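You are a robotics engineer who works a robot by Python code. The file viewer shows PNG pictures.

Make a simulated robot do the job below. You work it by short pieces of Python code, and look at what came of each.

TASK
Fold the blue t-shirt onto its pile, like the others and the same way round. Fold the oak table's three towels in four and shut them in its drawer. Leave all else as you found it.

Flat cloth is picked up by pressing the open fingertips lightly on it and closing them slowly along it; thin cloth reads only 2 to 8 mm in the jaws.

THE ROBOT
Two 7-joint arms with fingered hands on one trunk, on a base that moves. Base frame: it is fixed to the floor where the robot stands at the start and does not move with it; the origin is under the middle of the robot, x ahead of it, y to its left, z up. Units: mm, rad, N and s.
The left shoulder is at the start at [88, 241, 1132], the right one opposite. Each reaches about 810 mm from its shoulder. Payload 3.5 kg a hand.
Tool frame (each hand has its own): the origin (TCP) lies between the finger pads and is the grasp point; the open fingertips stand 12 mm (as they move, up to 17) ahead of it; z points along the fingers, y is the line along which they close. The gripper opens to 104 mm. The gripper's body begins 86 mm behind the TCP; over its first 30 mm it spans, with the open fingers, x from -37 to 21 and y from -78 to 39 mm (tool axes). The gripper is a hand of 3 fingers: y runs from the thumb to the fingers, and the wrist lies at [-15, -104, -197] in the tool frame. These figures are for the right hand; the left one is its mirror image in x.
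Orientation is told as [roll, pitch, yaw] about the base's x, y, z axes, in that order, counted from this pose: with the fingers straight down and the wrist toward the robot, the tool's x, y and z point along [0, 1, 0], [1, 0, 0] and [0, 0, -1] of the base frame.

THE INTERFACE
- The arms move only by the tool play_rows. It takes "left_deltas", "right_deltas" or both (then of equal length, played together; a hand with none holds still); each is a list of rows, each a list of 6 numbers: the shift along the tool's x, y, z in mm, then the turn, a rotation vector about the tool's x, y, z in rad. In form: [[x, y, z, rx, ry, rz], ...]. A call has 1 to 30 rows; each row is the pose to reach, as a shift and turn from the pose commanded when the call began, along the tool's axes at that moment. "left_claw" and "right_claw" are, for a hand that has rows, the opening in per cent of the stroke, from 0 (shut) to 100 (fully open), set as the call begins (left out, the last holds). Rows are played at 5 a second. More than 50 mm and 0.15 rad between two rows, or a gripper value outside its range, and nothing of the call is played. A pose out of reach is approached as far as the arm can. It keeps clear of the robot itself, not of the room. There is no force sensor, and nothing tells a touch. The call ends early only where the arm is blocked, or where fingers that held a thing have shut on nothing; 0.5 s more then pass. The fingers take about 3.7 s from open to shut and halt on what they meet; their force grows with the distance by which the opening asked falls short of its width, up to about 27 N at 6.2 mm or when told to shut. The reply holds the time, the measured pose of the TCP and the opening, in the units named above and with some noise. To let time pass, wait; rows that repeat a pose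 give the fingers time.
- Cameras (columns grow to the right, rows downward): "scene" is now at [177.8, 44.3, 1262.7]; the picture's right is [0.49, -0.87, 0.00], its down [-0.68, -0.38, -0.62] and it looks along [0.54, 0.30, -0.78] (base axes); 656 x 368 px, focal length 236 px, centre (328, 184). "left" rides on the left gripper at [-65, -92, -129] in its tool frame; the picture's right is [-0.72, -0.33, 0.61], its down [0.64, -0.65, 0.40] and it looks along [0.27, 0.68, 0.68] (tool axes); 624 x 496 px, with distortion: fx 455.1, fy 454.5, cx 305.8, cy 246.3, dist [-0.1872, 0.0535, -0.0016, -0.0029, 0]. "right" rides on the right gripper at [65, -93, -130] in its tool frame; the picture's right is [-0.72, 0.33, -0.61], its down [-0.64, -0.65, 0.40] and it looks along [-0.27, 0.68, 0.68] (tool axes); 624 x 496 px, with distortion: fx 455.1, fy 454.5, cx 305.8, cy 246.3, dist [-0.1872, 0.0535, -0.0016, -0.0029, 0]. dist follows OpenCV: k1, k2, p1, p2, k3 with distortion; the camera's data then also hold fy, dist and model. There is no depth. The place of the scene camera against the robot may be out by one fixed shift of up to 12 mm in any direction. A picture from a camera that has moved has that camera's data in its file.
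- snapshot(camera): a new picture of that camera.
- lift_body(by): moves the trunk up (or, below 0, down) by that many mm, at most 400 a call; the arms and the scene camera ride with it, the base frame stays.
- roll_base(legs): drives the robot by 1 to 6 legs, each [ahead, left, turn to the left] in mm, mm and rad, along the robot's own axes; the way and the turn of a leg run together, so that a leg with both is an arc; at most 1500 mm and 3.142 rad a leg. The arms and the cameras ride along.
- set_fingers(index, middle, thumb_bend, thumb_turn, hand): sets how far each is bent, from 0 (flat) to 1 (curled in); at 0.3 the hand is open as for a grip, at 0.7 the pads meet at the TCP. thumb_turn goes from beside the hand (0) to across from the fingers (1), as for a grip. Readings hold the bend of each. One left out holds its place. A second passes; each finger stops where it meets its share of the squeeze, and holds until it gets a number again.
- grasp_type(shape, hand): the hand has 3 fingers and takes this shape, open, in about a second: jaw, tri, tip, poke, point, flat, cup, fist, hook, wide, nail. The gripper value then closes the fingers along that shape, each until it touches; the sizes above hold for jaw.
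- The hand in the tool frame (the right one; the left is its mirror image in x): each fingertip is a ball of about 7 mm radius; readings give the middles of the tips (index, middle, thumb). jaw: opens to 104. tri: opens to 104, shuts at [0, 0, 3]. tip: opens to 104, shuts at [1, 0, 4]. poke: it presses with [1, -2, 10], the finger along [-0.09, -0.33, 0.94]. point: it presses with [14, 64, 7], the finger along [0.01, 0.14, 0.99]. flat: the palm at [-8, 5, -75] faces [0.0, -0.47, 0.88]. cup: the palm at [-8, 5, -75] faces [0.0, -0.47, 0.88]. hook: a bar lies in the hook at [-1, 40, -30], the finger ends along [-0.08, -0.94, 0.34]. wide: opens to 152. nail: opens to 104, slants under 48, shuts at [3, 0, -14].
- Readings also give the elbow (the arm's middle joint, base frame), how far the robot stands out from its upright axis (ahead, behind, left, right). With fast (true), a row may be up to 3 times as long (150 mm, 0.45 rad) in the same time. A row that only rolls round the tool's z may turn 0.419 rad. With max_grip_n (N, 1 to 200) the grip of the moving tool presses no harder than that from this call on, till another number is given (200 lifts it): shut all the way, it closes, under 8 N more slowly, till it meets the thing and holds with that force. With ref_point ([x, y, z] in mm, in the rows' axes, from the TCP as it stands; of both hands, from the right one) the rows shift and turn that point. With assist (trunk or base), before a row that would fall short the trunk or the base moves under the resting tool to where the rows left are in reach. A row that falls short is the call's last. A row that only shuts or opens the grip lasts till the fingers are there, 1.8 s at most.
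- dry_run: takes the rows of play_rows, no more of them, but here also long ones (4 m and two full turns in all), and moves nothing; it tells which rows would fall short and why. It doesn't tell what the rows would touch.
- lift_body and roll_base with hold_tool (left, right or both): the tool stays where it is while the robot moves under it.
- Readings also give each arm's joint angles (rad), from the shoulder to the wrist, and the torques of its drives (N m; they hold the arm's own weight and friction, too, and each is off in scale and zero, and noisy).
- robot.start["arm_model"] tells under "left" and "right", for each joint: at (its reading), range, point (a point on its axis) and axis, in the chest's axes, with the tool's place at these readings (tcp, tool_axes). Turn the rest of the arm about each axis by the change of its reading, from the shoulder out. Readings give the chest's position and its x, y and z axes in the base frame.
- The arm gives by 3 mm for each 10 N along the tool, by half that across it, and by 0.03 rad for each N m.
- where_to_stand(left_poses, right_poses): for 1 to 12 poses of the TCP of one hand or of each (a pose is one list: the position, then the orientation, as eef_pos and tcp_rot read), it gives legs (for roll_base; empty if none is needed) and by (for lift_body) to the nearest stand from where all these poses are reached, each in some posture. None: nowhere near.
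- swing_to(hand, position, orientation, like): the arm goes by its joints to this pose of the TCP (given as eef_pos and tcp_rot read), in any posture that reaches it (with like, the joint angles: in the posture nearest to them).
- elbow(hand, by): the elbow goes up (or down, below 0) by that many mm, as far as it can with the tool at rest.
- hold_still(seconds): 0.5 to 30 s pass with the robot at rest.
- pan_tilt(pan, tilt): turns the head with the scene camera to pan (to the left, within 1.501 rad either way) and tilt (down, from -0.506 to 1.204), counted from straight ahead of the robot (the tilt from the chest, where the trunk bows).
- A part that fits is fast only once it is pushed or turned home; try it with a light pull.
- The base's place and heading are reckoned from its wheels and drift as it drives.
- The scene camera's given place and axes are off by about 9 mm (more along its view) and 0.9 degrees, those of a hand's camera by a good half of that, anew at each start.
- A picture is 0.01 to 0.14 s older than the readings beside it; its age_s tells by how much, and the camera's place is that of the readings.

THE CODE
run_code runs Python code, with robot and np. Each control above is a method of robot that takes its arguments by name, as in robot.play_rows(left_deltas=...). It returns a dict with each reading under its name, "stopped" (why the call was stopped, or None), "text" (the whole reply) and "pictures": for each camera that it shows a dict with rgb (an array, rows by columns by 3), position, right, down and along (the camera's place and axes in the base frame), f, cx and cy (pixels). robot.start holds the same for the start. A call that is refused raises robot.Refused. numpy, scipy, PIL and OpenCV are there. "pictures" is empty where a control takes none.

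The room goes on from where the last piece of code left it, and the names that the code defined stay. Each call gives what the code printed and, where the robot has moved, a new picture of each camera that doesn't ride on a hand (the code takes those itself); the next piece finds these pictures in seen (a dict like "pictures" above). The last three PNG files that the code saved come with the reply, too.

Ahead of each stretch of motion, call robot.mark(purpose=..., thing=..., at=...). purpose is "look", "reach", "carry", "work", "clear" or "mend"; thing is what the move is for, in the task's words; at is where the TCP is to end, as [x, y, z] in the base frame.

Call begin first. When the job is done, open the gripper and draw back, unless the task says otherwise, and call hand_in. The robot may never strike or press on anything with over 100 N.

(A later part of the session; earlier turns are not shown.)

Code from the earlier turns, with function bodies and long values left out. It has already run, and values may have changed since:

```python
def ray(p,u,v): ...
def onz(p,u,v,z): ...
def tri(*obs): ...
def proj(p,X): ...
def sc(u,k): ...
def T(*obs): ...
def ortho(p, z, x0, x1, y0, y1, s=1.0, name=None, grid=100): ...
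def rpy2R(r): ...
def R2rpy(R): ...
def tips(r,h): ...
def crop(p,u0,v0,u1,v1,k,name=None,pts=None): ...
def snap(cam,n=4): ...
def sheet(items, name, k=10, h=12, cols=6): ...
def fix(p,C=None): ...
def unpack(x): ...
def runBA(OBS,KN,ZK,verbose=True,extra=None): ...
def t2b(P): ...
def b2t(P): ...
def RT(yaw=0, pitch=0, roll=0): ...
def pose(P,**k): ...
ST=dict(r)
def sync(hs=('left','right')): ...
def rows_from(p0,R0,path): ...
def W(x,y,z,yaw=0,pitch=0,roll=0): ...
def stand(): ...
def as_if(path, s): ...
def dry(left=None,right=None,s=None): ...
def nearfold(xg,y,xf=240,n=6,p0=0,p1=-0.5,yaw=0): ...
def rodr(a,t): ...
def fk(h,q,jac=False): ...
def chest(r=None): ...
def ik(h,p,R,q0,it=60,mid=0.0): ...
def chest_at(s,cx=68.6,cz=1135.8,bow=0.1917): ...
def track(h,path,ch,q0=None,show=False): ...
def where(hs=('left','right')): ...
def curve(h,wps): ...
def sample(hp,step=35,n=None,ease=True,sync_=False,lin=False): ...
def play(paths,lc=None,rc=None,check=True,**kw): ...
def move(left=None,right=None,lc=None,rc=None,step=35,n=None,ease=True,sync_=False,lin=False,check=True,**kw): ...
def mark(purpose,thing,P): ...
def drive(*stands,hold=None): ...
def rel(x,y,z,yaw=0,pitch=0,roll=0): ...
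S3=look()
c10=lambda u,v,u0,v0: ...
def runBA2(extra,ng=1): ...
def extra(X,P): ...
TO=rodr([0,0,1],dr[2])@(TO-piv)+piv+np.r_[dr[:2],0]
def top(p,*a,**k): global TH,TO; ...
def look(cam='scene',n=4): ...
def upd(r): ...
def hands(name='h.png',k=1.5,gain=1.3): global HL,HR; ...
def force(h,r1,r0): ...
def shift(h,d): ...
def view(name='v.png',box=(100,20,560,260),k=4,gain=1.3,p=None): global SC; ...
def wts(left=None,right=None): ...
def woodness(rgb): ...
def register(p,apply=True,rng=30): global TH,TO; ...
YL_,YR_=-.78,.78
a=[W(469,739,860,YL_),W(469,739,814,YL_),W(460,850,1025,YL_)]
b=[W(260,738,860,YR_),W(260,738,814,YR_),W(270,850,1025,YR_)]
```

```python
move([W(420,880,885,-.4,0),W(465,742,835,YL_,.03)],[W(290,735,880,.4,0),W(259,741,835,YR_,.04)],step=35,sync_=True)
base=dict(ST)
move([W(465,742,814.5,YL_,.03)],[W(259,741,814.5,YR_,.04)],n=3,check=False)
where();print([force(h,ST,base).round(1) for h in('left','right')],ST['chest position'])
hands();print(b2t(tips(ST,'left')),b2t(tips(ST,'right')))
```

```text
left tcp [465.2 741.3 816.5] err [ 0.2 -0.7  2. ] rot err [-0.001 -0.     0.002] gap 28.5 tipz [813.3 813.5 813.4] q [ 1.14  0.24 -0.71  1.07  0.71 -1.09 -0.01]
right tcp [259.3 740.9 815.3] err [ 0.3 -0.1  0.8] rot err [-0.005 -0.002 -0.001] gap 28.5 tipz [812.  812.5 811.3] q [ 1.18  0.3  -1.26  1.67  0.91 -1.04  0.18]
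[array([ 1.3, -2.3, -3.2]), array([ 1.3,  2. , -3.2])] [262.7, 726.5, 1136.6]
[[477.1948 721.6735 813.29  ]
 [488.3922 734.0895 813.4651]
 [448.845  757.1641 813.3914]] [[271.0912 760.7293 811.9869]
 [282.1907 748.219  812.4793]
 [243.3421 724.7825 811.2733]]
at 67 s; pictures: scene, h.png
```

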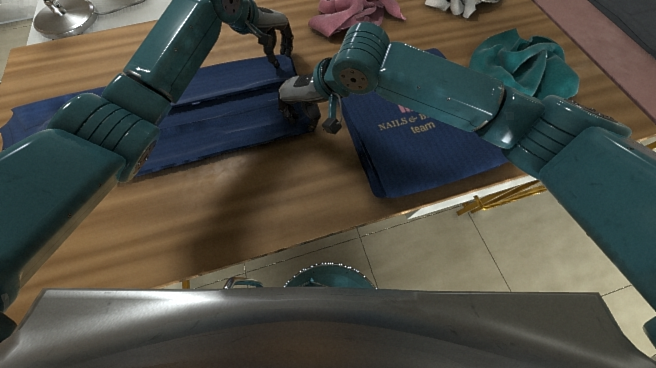

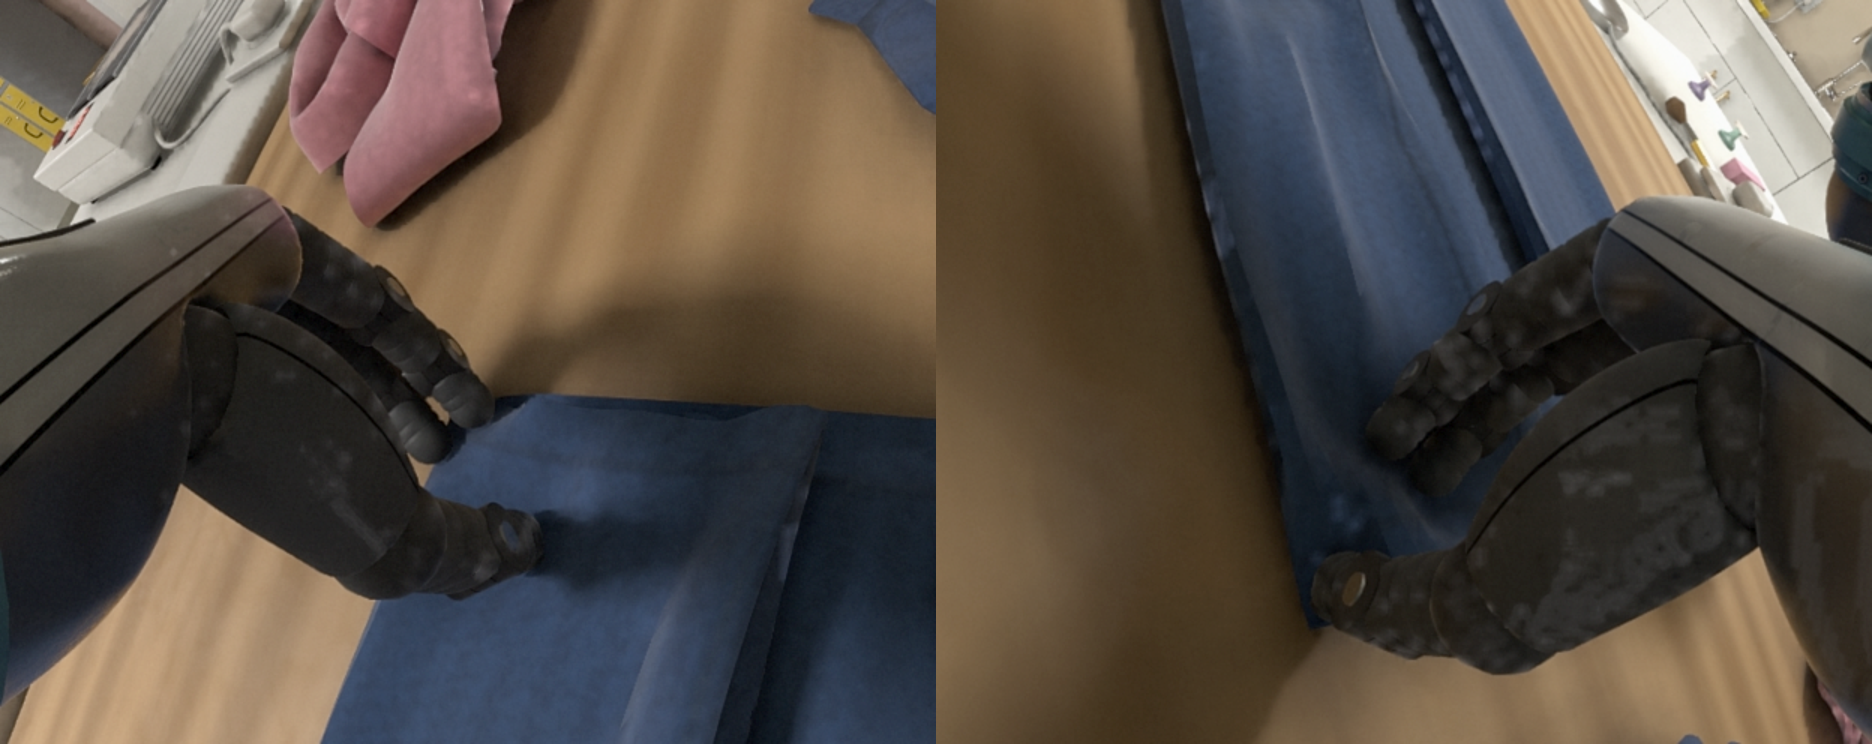

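```python
xs=np.array([2.7,5.4,8.1,10.8,13,13,13])*.707
play({'left':[W(465-d,742+d,813.3,YL_,.03) for d in xs],'right':[W(259+d,741+d,812.3,YR_,.04) for d in xs]},lc=0,rc=0,check=False)
where();print(ST['left_fingertips'],ST['right_fingertips'])
mark('work','blue t-shirt',[460,850,1020])
move([W(460,756,860,YL_),W(464,785,940,YL_)],[W(266,756,860,YR_),W(264,785,940,YR_)],step=25,sync_=True)
where();hands();view(box=(0,0,560,300),k=3)
```

```text
left tcp [455.8 750.2 816.5] err [-0.1 -1.   3.2] rot err [-0.003  0.002  0.002] gap 0.0 tipz [810.9 811.9 812.2] q [ 1.11  0.28 -0.71  1.16  0.71 -1.11  0.02]
right tcp [268.  750.8 815.5] err [-0.2  0.6  3.2] rot err [-0.009 -0.002 -0.002] gap 0.0 tipz [811.5 810.3 809.9] q [ 1.19  0.26 -1.26  1.62  0.91 -1.04  0.17]
[[-6.6, 5.5, 5.8], [11.5, 4.9, 4.8], [-0.2, -9.4, 4.0]] [[6.1, 4.4, 4.2], [-10.4, 2.2, 5.3], [0.4, -6.7, 5.3]]
left tcp [464.6 785.1 940.2] err [0.6 0.1 0.2] rot err [ 0.    -0.002  0.001] gap 0.0 tipz [935.9 935.5 936.2] q [ 1.3   0.35 -0.63  1.26  0.82 -1.42  0.02]
right tcp [263.8 784.7 940. ] err [-0.2 -0.3  0. ] rot err [-0.004  0.    -0.003] gap 0.0 tipz [934.7 934.4 935.3] q [ 1.44  0.13 -1.17  1.66  1.06 -1.31  0.31]
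at 71 s; pictures: scene, h.png, v.png
```

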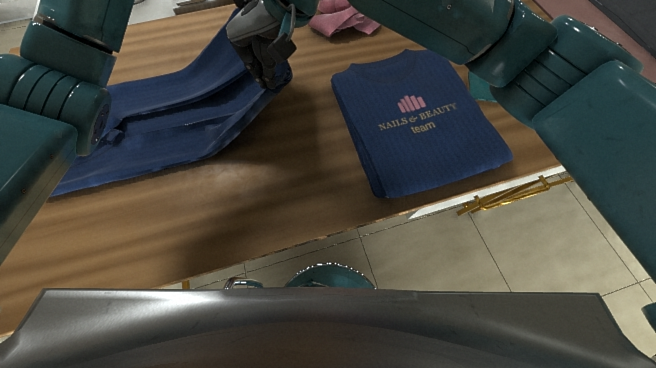

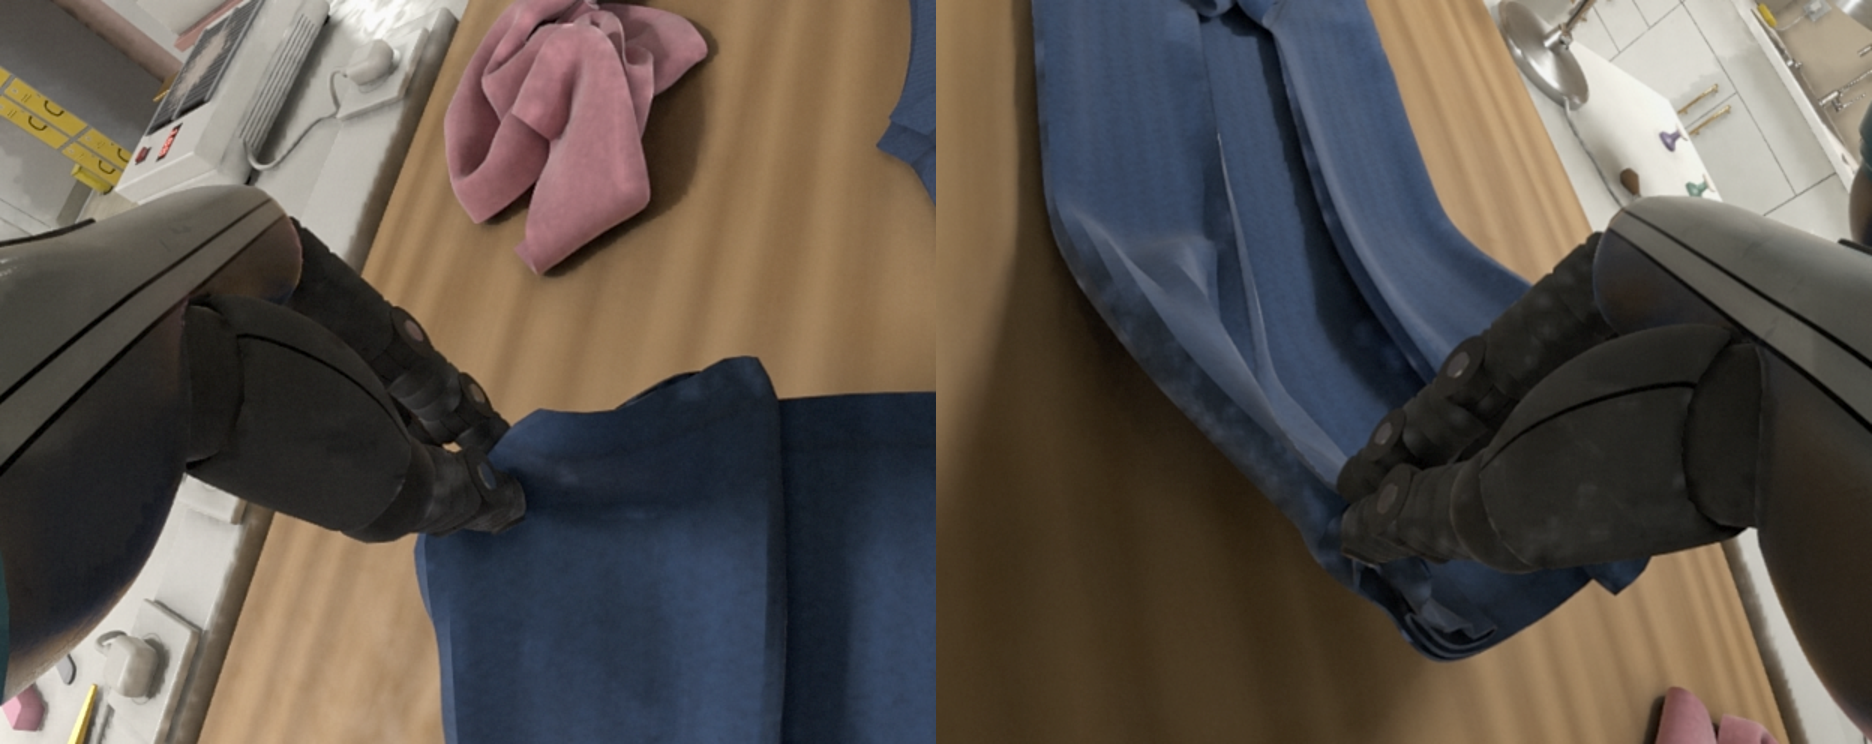

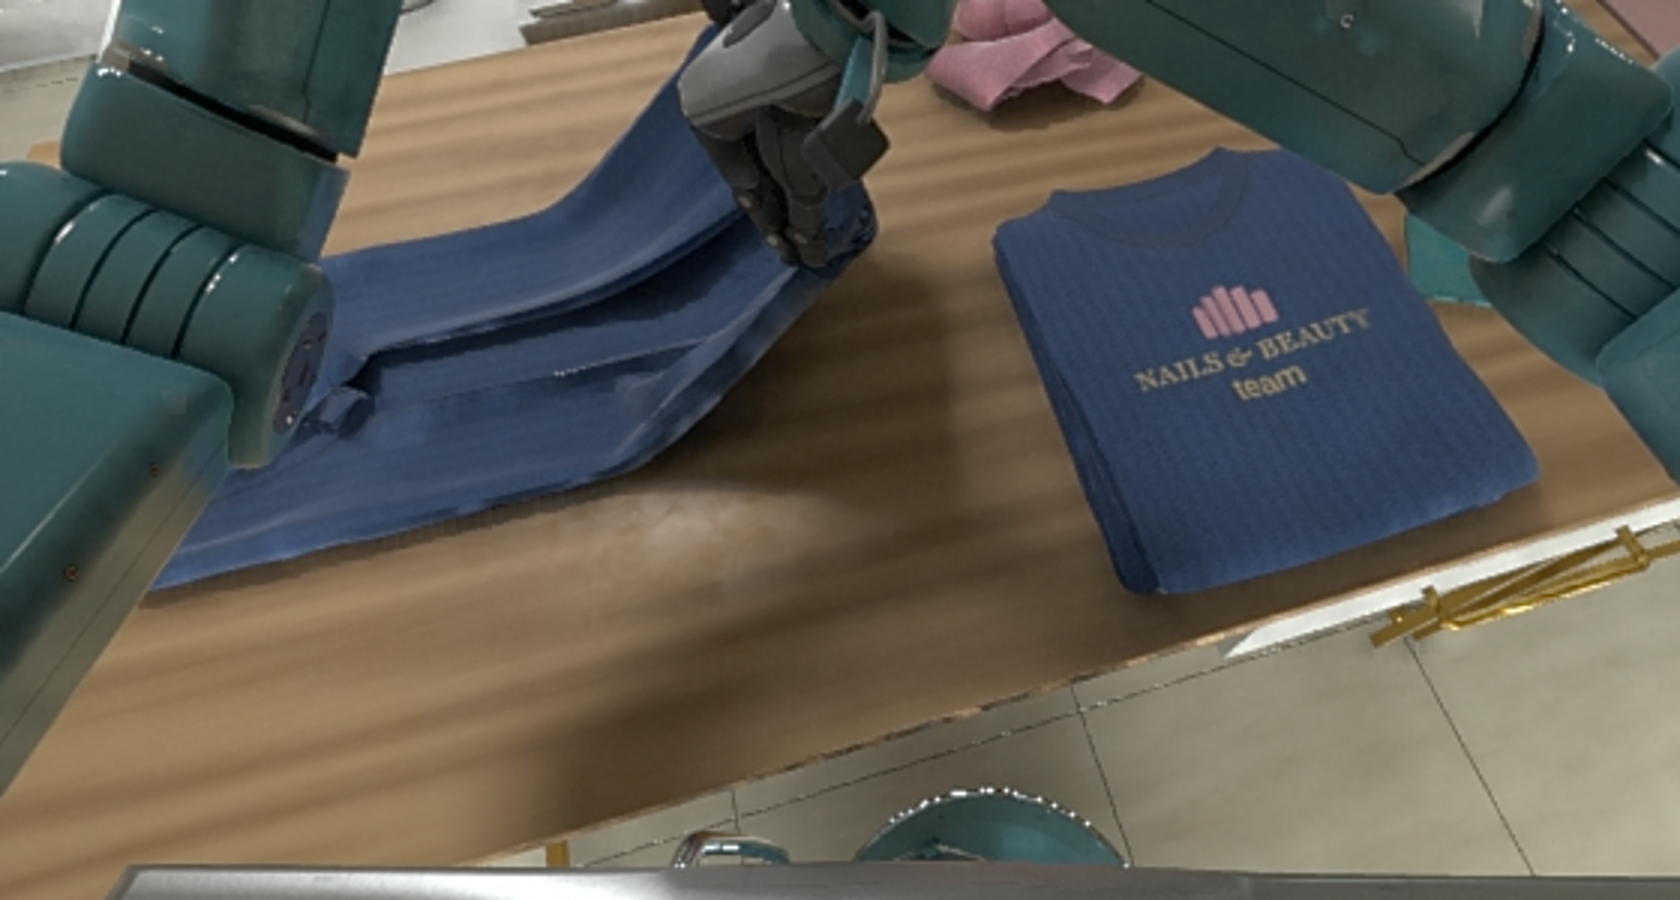

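```python
mark('work','blue t-shirt',[485,1290,1015])
move([W(482,850,1015,YL_)],[W(259,850,1015,YR_)],step=25)
s=stand();drive((s[0]+4,s[1]+440,s[2]));where()
view(box=(0,0,656,300),k=3);register(SC);sync();where();top(SC,806,150,600,600,1500,2,'o1.png',grid=50,gain=1.3);hands()
```

```text
stand [-220.133 1278.924   -0.307]
left tcp [ 488.7 1291.4 1014.7] err [0. 0. 0.] rot err [0. 0. 0.] gap 0.0 tipz [1010.4 1010.  1010.7] q [ 1.44  0.46 -0.58  1.22  0.94 -1.54 -0.08]
right tcp [ 265.7 1292.1 1014.7] err [0. 0. 0.] rot err [0. 0. 0.] gap 0.0 tipz [1009.4 1009.1 1010.5] q [ 1.67 -0.05 -1.2   1.52  1.18 -1.35  0.43]
reg [-0.0884  8.1716  0.0033] {'near': (31, 0.0), 'left': (29, -0.2)}
left tcp [ 489.  1282.6 1014.7] err [0. 0. 0.] rot err [0. 0. 0.] gap 0.0 tipz [1010.4 1010.  1010.7] q [ 1.44  0.46 -0.58  1.22  0.94 -1.54 -0.08]
right tcp [ 266.1 1284.  1014.7] err [0. 0. 0.] rot err [0. 0. 0.] gap 0.0 tipz [1009.4 1009.1 1010.5] q [ 1.67 -0.05 -1.2   1.52  1.18 -1.35  0.43]
at 76 s; pictures: scene, v.png, o1.png, h.png
```

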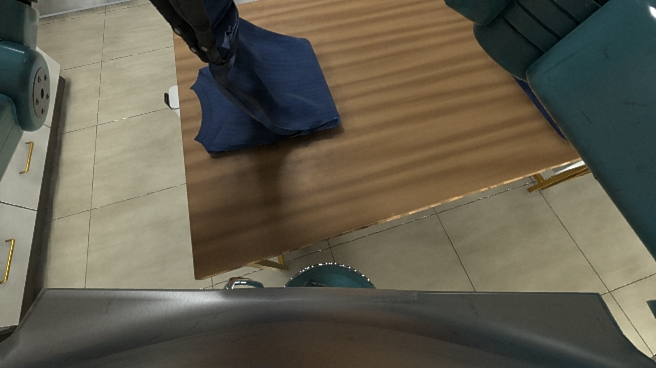

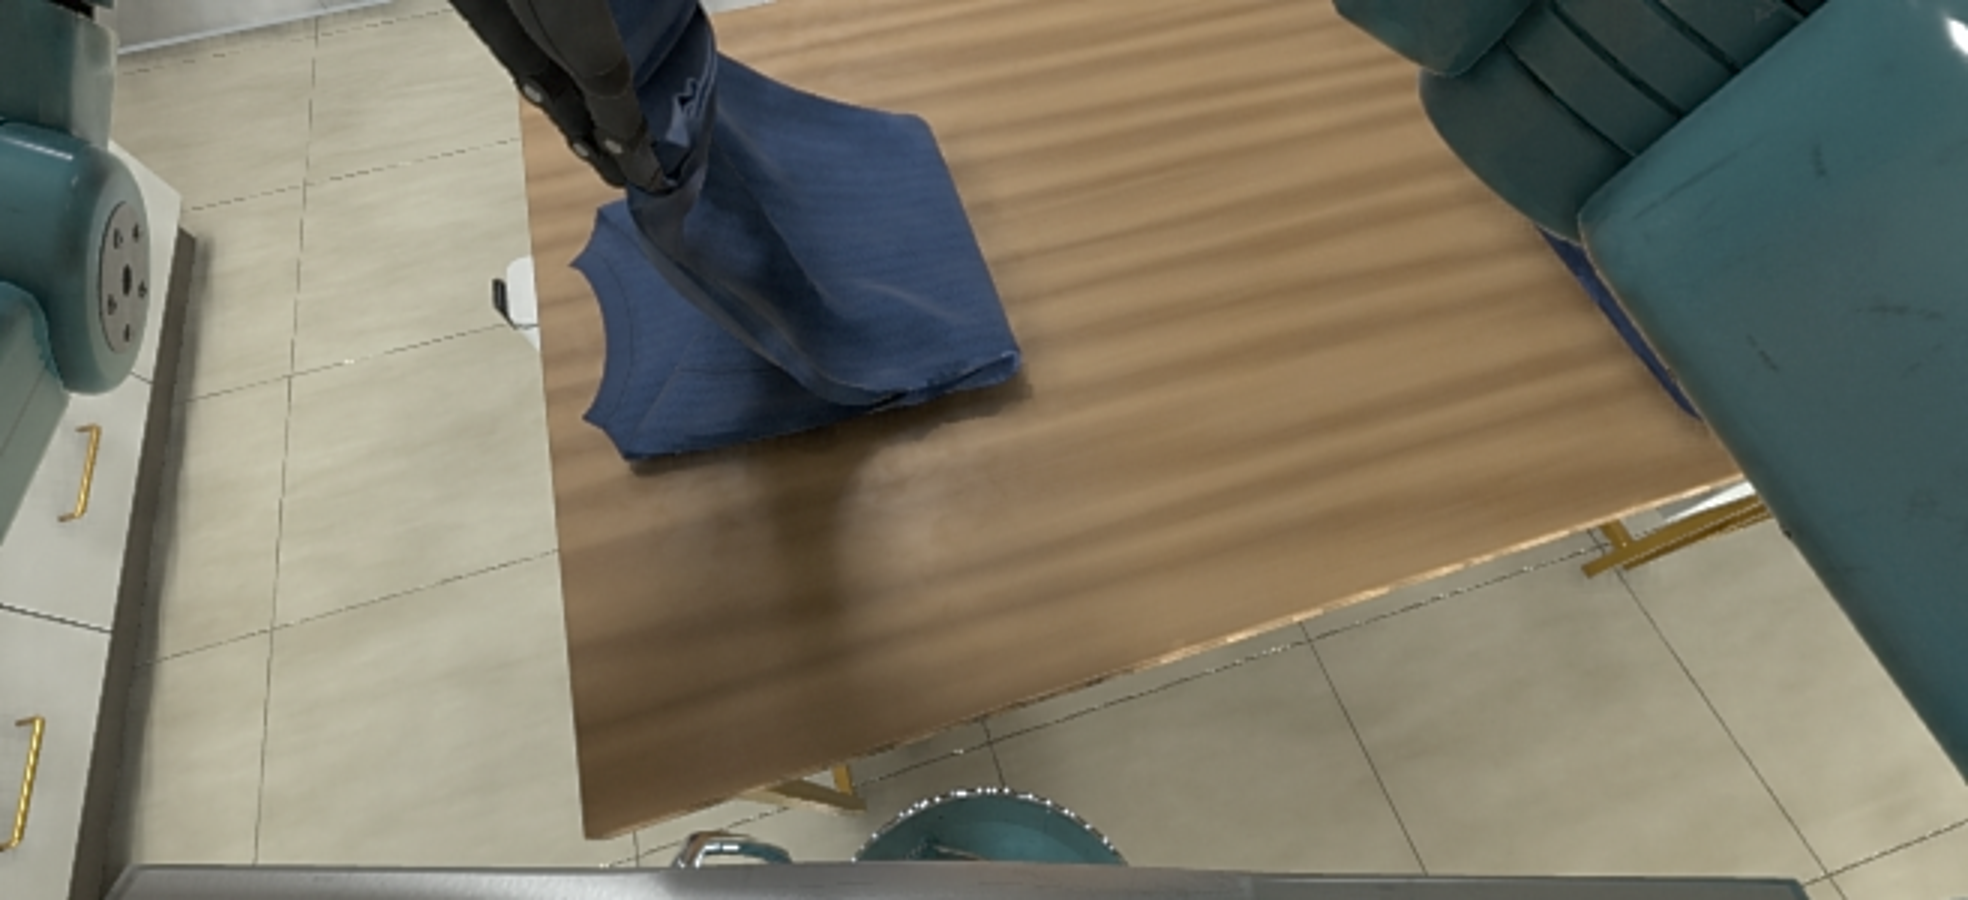

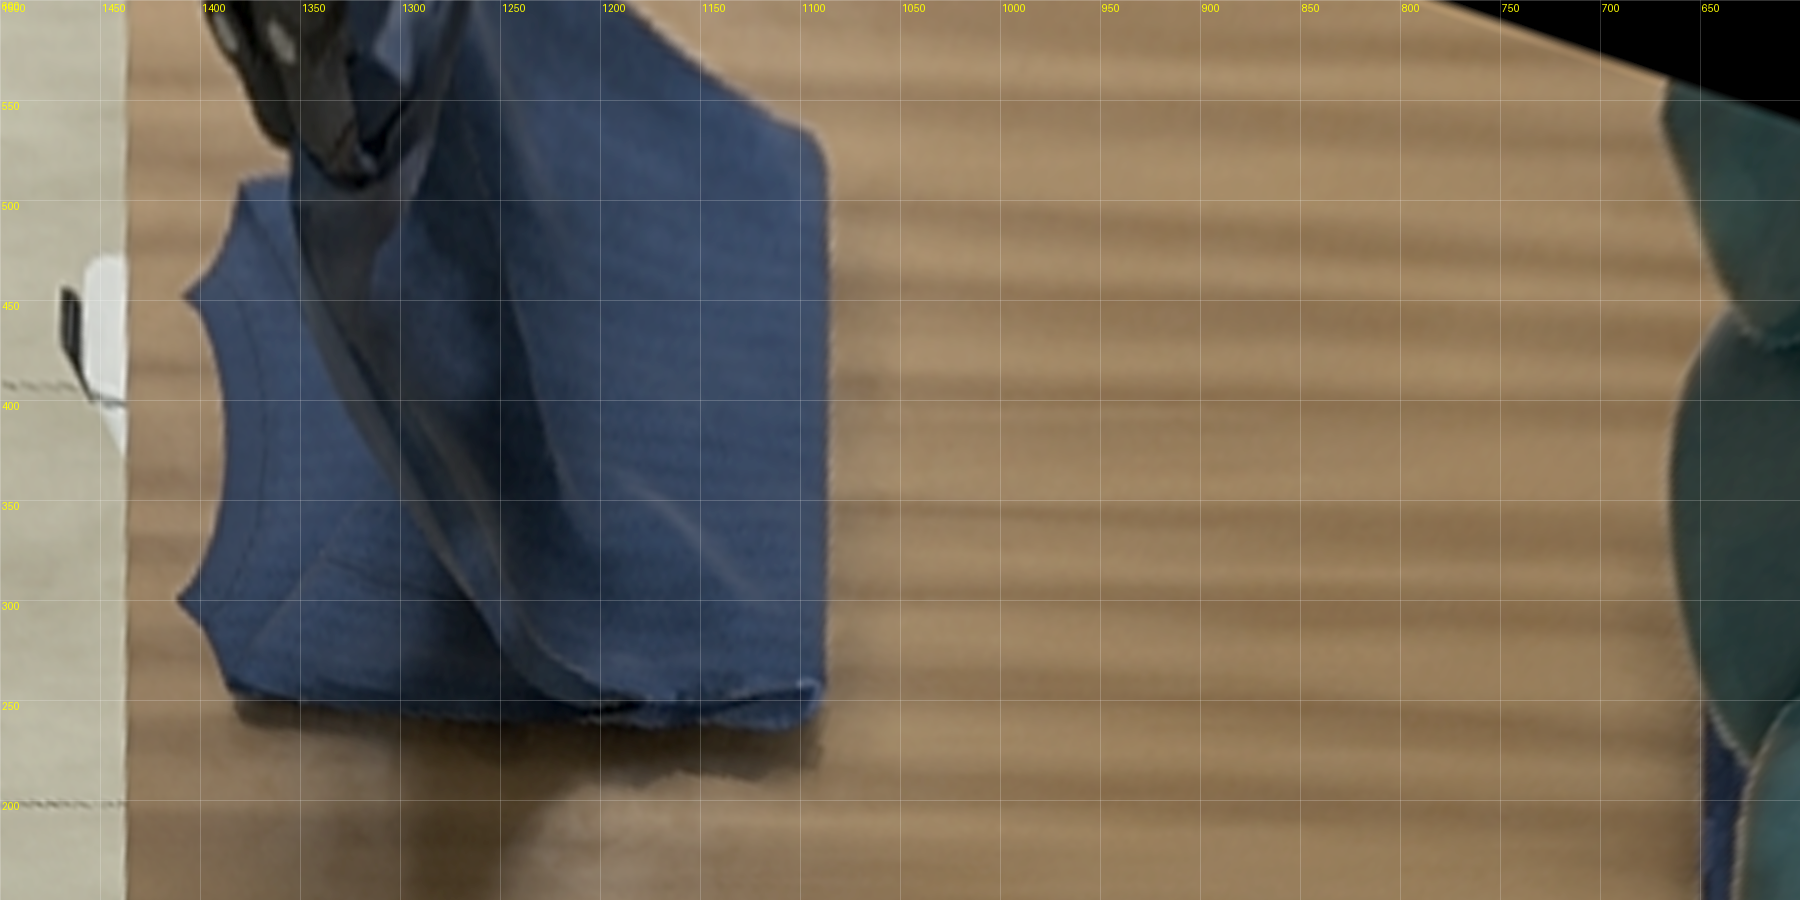

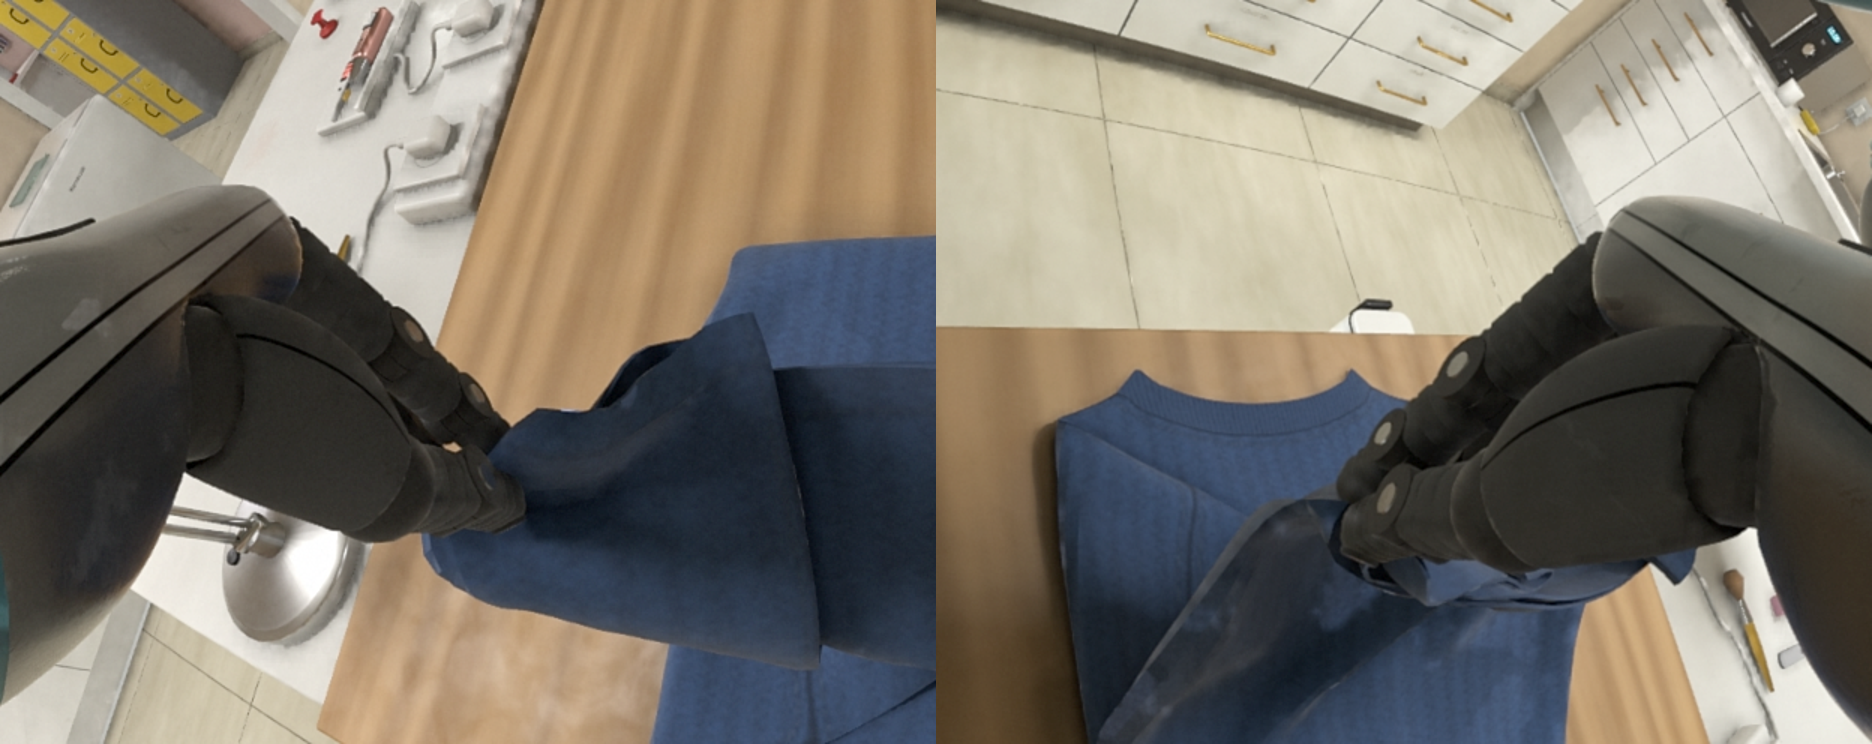

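```python
def tilt(w,ax,a):
    v=t2b(np.array(ax,float))-TO;return (w[0],rodr(v/np.linalg.norm(v),a)@w[1])
mark('work','blue t-shirt',[490,1405,828])
move([tilt(W(490,1350,935,YL_),(1,0,0),-.2),tilt(W(490,1402,830,YL_),(1,0,0),-.5)],[tilt(W(267,1350,935,YR_),(1,0,0),-.1),tilt(W(267,1402,828,YR_),(1,0,0),-.25)],step=25,sync_=True);where()
view(box=(0,0,656,300),k=3);top(SC,815,150,600,1000,1500,2,'o1.png',grid=50,gain=1.3);hands()
```

```text
right hand would fall short: row 9, 10, 11, 12 (row 9: joint 2 at its end (1 is at the shoulder); short by 22.0 mm and 0.035 rad; no clear posture reaches the last pose from here; it does with the base 71.0 mm ahead and 71.0 to the left; it does with the tool turned by [0.262, 0.07, 0.0] rad about the base axes; with assist the robot looks for a place from which the rows are in reach)
left fingertips at the last pose, as now bent (base frame): [[749.0, 1459.0, 830.0], [757.0, 1474.0, 823.0], [740.0, 1470.0, 823.0]]
right fingertips at the last pose, as now bent (base frame): [[528.0, 1418.0, 821.0], [544.0, 1407.0, 825.0], [530.0, 1407.0, 825.0]]
Traceback (most recent call last):
  File "code44", line 5, in <module>
    move([tilt(W(490,1350,935,YL_),(1,0,0),-.2),tilt(W(490,1402,830,YL_),(1,0,0),-.5)],[tilt(W(267,1350,935,YR_),(1,0,0),-.1),tilt(W(267,1402,828,YR_),(1,0,0),-.25)],step=25,sync_=True);where()
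    ~~~~^^^^^^^^^^^^^^^^^^^^^^^^^^^^^^^^^^^^^^^^^^^^^^^^^^^^^^^^^^^^^^^^^^^^^^^^^^^^^^^^^^^^^^^^^^^^^^^^^^^^^^^^^^^^^^^^^^^^^^^^^^^^^^^^^^^^^^^^^^^^^^^^^^^^^^^^^^^^^^^^^^^^^^^^^^^^^^^^^
  File "code16", line 59, in move
    return play(sample(hp,step,n,ease,sync_,lin),lc,rc,check,**kw)
  File "code16", line 46, in play
    if 'short' in t and 'would fall short' in t: print(t);raise RuntimeError('dry run falls short')
                                                          ^^^^^^^^^^^^^^^^^^^^^^^^^^^^^^^^^^^^^^^^^
RuntimeError: dry run falls short
at 76 s; pictures: scene
```

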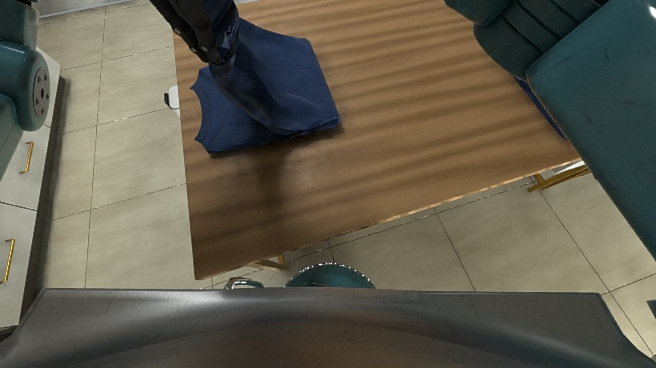

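```python
move([tilt(W(490,1350,935,YL_),(1,0,0),-.2),tilt(W(490,1402,830,YL_),(1,0,0),-.5)],[W(267,1350,935,YR_),W(267,1402,828,YR_)],step=25,sync_=True);where()
view(box=(0,0,656,300),k=3);top(SC,815,150,600,1000,1500,2,'o1.png',grid=50,gain=1.3);hands()
```

```text
left tcp [ 488.6 1402.1  829.8] err [-1.4  0.1 -0.2] rot err [0.003 0.007 0.001] gap 0.0 tipz [829.9 823.2 823.2] q [ 0.81  0.63 -0.13  1.07  1.47 -1.11 -0.69]
right tcp [ 266.9 1402.1  828.3] err [-0.1  0.1  0.3] rot err [-0.002 -0.     0.   ] gap 0.0 tipz [823.  824.5 824.1] q [ 1.47 -0.39 -1.63  1.09  0.99 -0.92  0.53]
at 80 s; pictures: scene, v.png, o1.png, h.png
```

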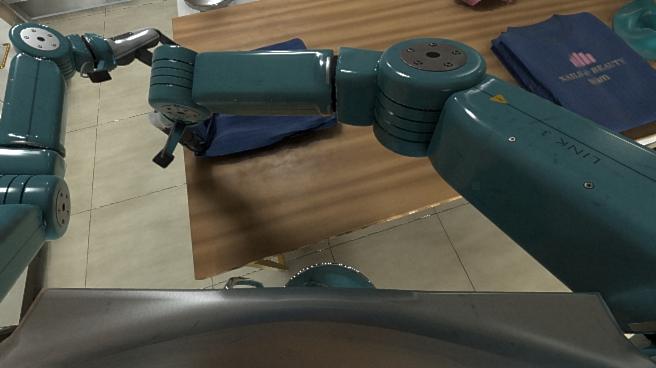

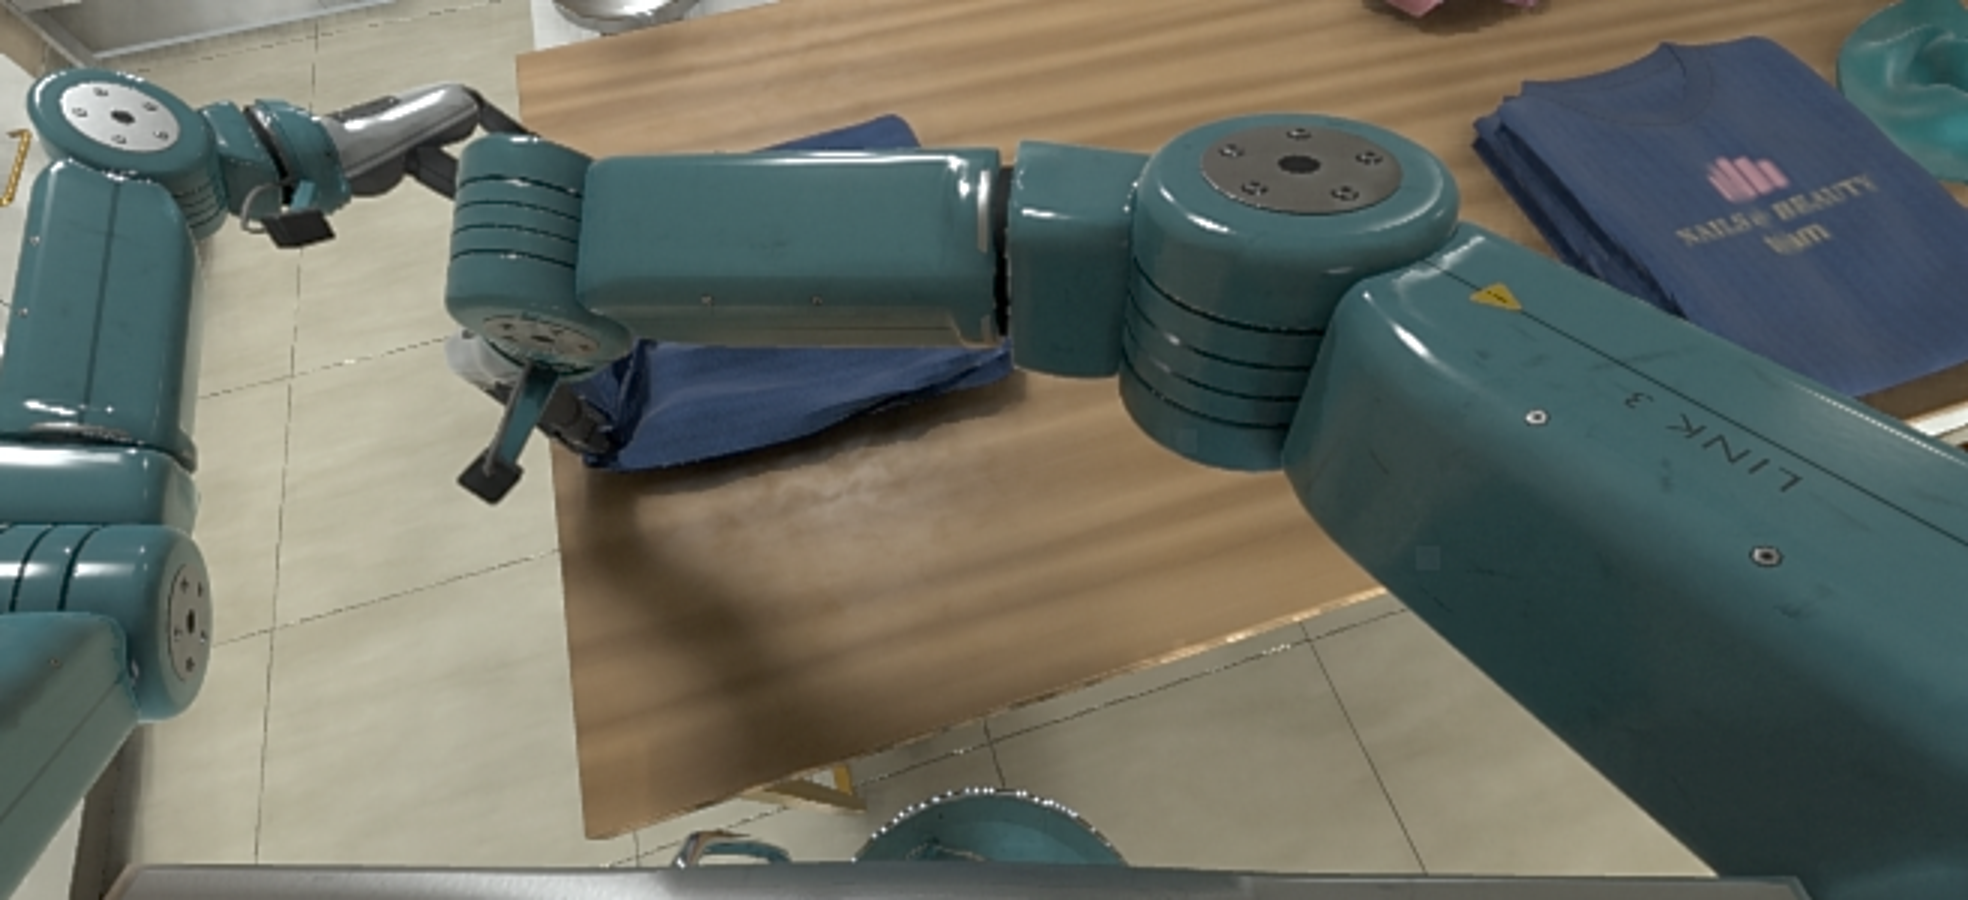

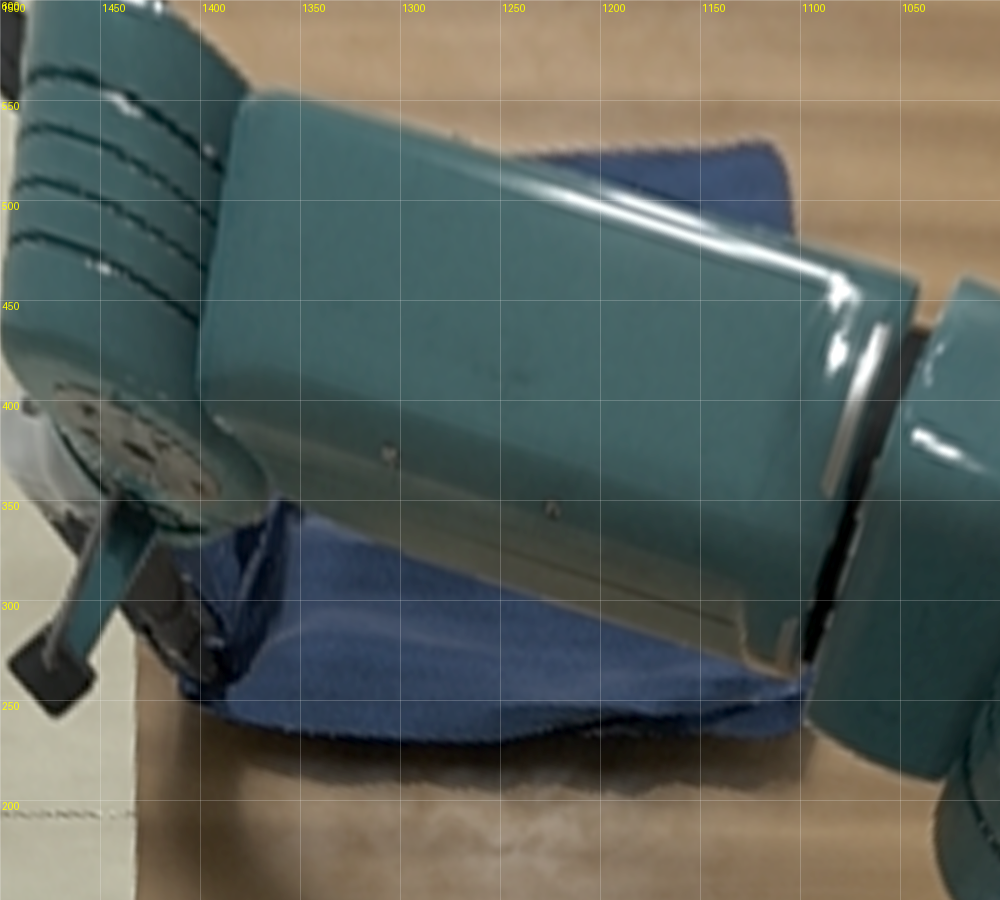

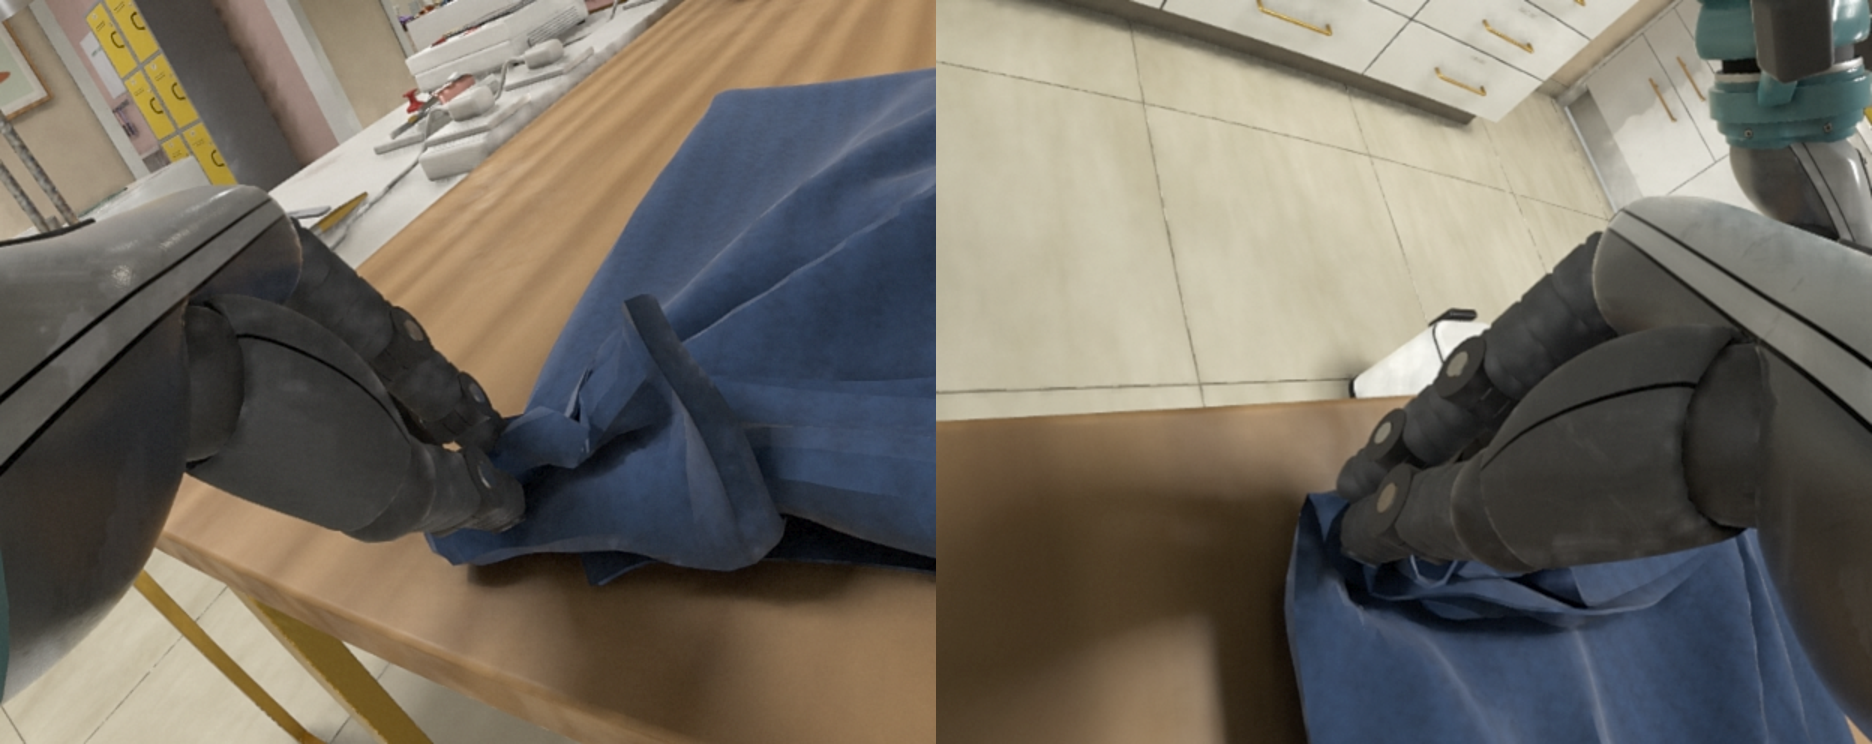

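```python
mark('clear','blue t-shirt',[480,1440,900])
move([tilt(W(490,1408,830,YL_),(1,0,0),-.35),W(492,1430,827,YL_),W(495,1465,830,YL_),W(490,1440,900,-1.0)],[W(267,1404,828,YR_),W(266,1415,828,YR_+.1),W(262,1435,835,YR_+.25),W(255,1380,905,YR_)],lc=35,rc=35,step=22,sync_=True);where()
hands()
```

```text
right hand would fall short: row 9, 10, 11, 12, 13, 14 (row 9: joint 2 at its end (1 is at the shoulder); short by 5.0 mm and 0.017 rad; another posture of the arm reaches the last pose; with assist the robot looks for a place from which the rows are in reach)
left fingertips at the last pose, as now bent (base frame): [[738.0, 1497.0, 895.0], [748.0, 1511.0, 895.0], [731.0, 1511.0, 896.0]]
right fingertips at the last pose, as now bent (base frame): [[522.0, 1395.0, 900.0], [538.0, 1384.0, 901.0], [524.0, 1384.0, 901.0]]
Traceback (most recent call last):
  File "code46", line 3, in <module>
    move([tilt(W(490,1408,830,YL_),(1,0,0),-.35),W(492,1430,827,YL_),W(495,1465,830,YL_),W(490,1440,900,-1.0)],[W(267,1404,828,YR_),W(266,1415,828,YR_+.1),W(262,1435,835,YR_+.25),W(255,1380,905,YR_)],lc=35,rc=35,step=22,sync_=True);where()
    ~~~~^^^^^^^^^^^^^^^^^^^^^^^^^^^^^^^^^^^^^^^^^^^^^^^^^^^^^^^^^^^^^^^^^^^^^^^^^^^^^^^^^^^^^^^^^^^^^^^^^^^^^^^^^^^^^^^^^^^^^^^^^^^^^^^^^^^^^^^^^^^^^^^^^^^^^^^^^^^^^^^^^^^^^^^^^^^^^^^^^^^^^^^^^^^^^^^^^^^^^^^^^^^^^^^^^^^^^^^^^^^^^^^
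  File "code16", line 59, in move
    return play(sample(hp,step,n,ease,sync_,lin),lc,rc,check,**kw)
  File "code16", line 46, in play
    if 'short' in t and 'would fall short' in t: print(t);raise RuntimeError('dry run falls short')
                                                          ^^^^^^^^^^^^^^^^^^^^^^^^^^^^^^^^^^^^^^^^^
RuntimeError: dry run falls short
at 80 s; pictures: scene
```

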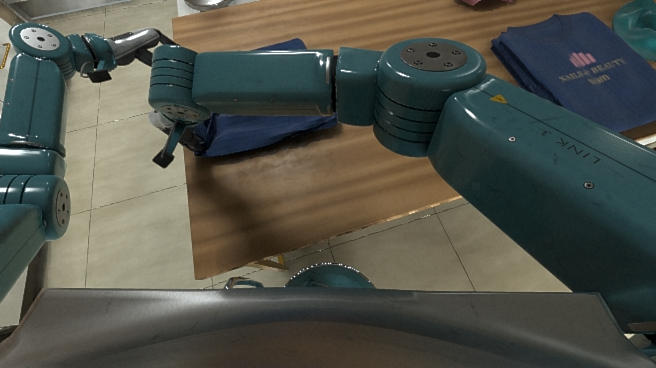

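```python
move([tilt(W(490,1408,830,YL_),(1,0,0),-.35),W(492,1430,827,YL_),W(495,1465,830,YL_),W(490,1440,900,-1.0)],[tilt(W(267,1405,828,YR_),(1,0,0),.05),tilt(W(266,1418,828,YR_),(1,0,0),.15),tilt(W(262,1445,833,YR_),(1,0,0),.3),tilt(W(255,1400,905,YR_-.2),(1,0,0),.2)],lc=45,rc=45,step=22,sync_=True);where()
hands()
H=np.pi/2
def pair(cx,cy,z,yaw,pitch,d=232):
    v=np.array([-np.sin(yaw),np.cos(yaw)])*d/2
    return W(cx+v[0],cy+v[1],z,yaw,pitch),W(cx-v[0],cy-v[1],z,yaw,pitch)
for s in [(-170,1150,-.6),(-170,1200,-.6),(-150,1200,-.7),(-180,1230,-.8),(-150,1250,-.9)]:
    ps=[pair(381,1118,870,-H,-.2),pair(381,1118,815,-H,-.3),pair(381,1160,950,-H,0),pair(381,1150,1100,-H+.2,.4),pair(330,1000,1230,s[2],.7)]
    print(s,dry([W(480,1300,900,-1.2)]+[p[0] for p in ps],[W(265,1180,900,0)]+[p[1] for p in ps],s).split('left fingertips')[0])
```

```text
left tcp [ 489.  1439.8  899.8] err [-1.  -0.2 -0.2] rot err [0.002 0.    0.002] gap 46.8 tipz [895.9 896.2 896.6] q [ 1.12  0.73 -0.39  1.16  1.21 -1.43 -0.65]
right tcp [ 254.6 1400.1  904.8] err [-0.4  0.1 -0.2] rot err [0.001 0.001 0.   ] gap 46.0 tipz [905.5 902.3 897.7] q [ 1.55 -0.26 -1.53  1.41  0.88 -1.    0.95]
(-170, 1150, -0.6) right hand would fall short: row 1, 2, 3, 4, 5, 6 (row 1: joint 2 at its end (1 is at the shoulder); short by 23.0 mm and 0.122 rad; another posture of the arm reaches the last pose; with assist the robot looks for a place from which the rows are in reach)

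(-170, 1200, -0.6) right hand would fall short: row 2, 3, 4, 5, 6 (row 2: joint 2 at its end (1 is at the shoulder); short by 46.0 mm and 1.1 rad; another posture of the arm reaches the last pose; with assist the robot looks for a place from which the rows are in reach)

(-150, 1200, -0.7) right hand would fall short: row 1, 2, 3, 4, 5, 6 (row 1: joint 2 at its end (1 is at the shoulder); short by 5.0 mm and 0.017 rad; another posture of the arm reaches the last pose; with assist the robot looks for a place from which the rows are in reach)

(-180, 1230, -0.8) right hand would fall short: row 1, 2, 3, 4, 5, 6 (row 1: joint 2 at its end (1 is at the shoulder); short by 22.0 mm and 0.07 rad; another posture of the arm reaches the last pose; with assist the robot looks for a place from which the rows are in reach)

(-150, 1250, -0.9) right hand would fall short: row 1, 2, 3, 4, 5, 6 (row 1: joint 2 at its end (1 is at the shoulder); short by 27.0 mm and 0.052 rad; another posture of the arm reaches the last pose; with assist the robot looks for a place from which the rows are in reach)
at 84 s; pictures: scene, h.png
```

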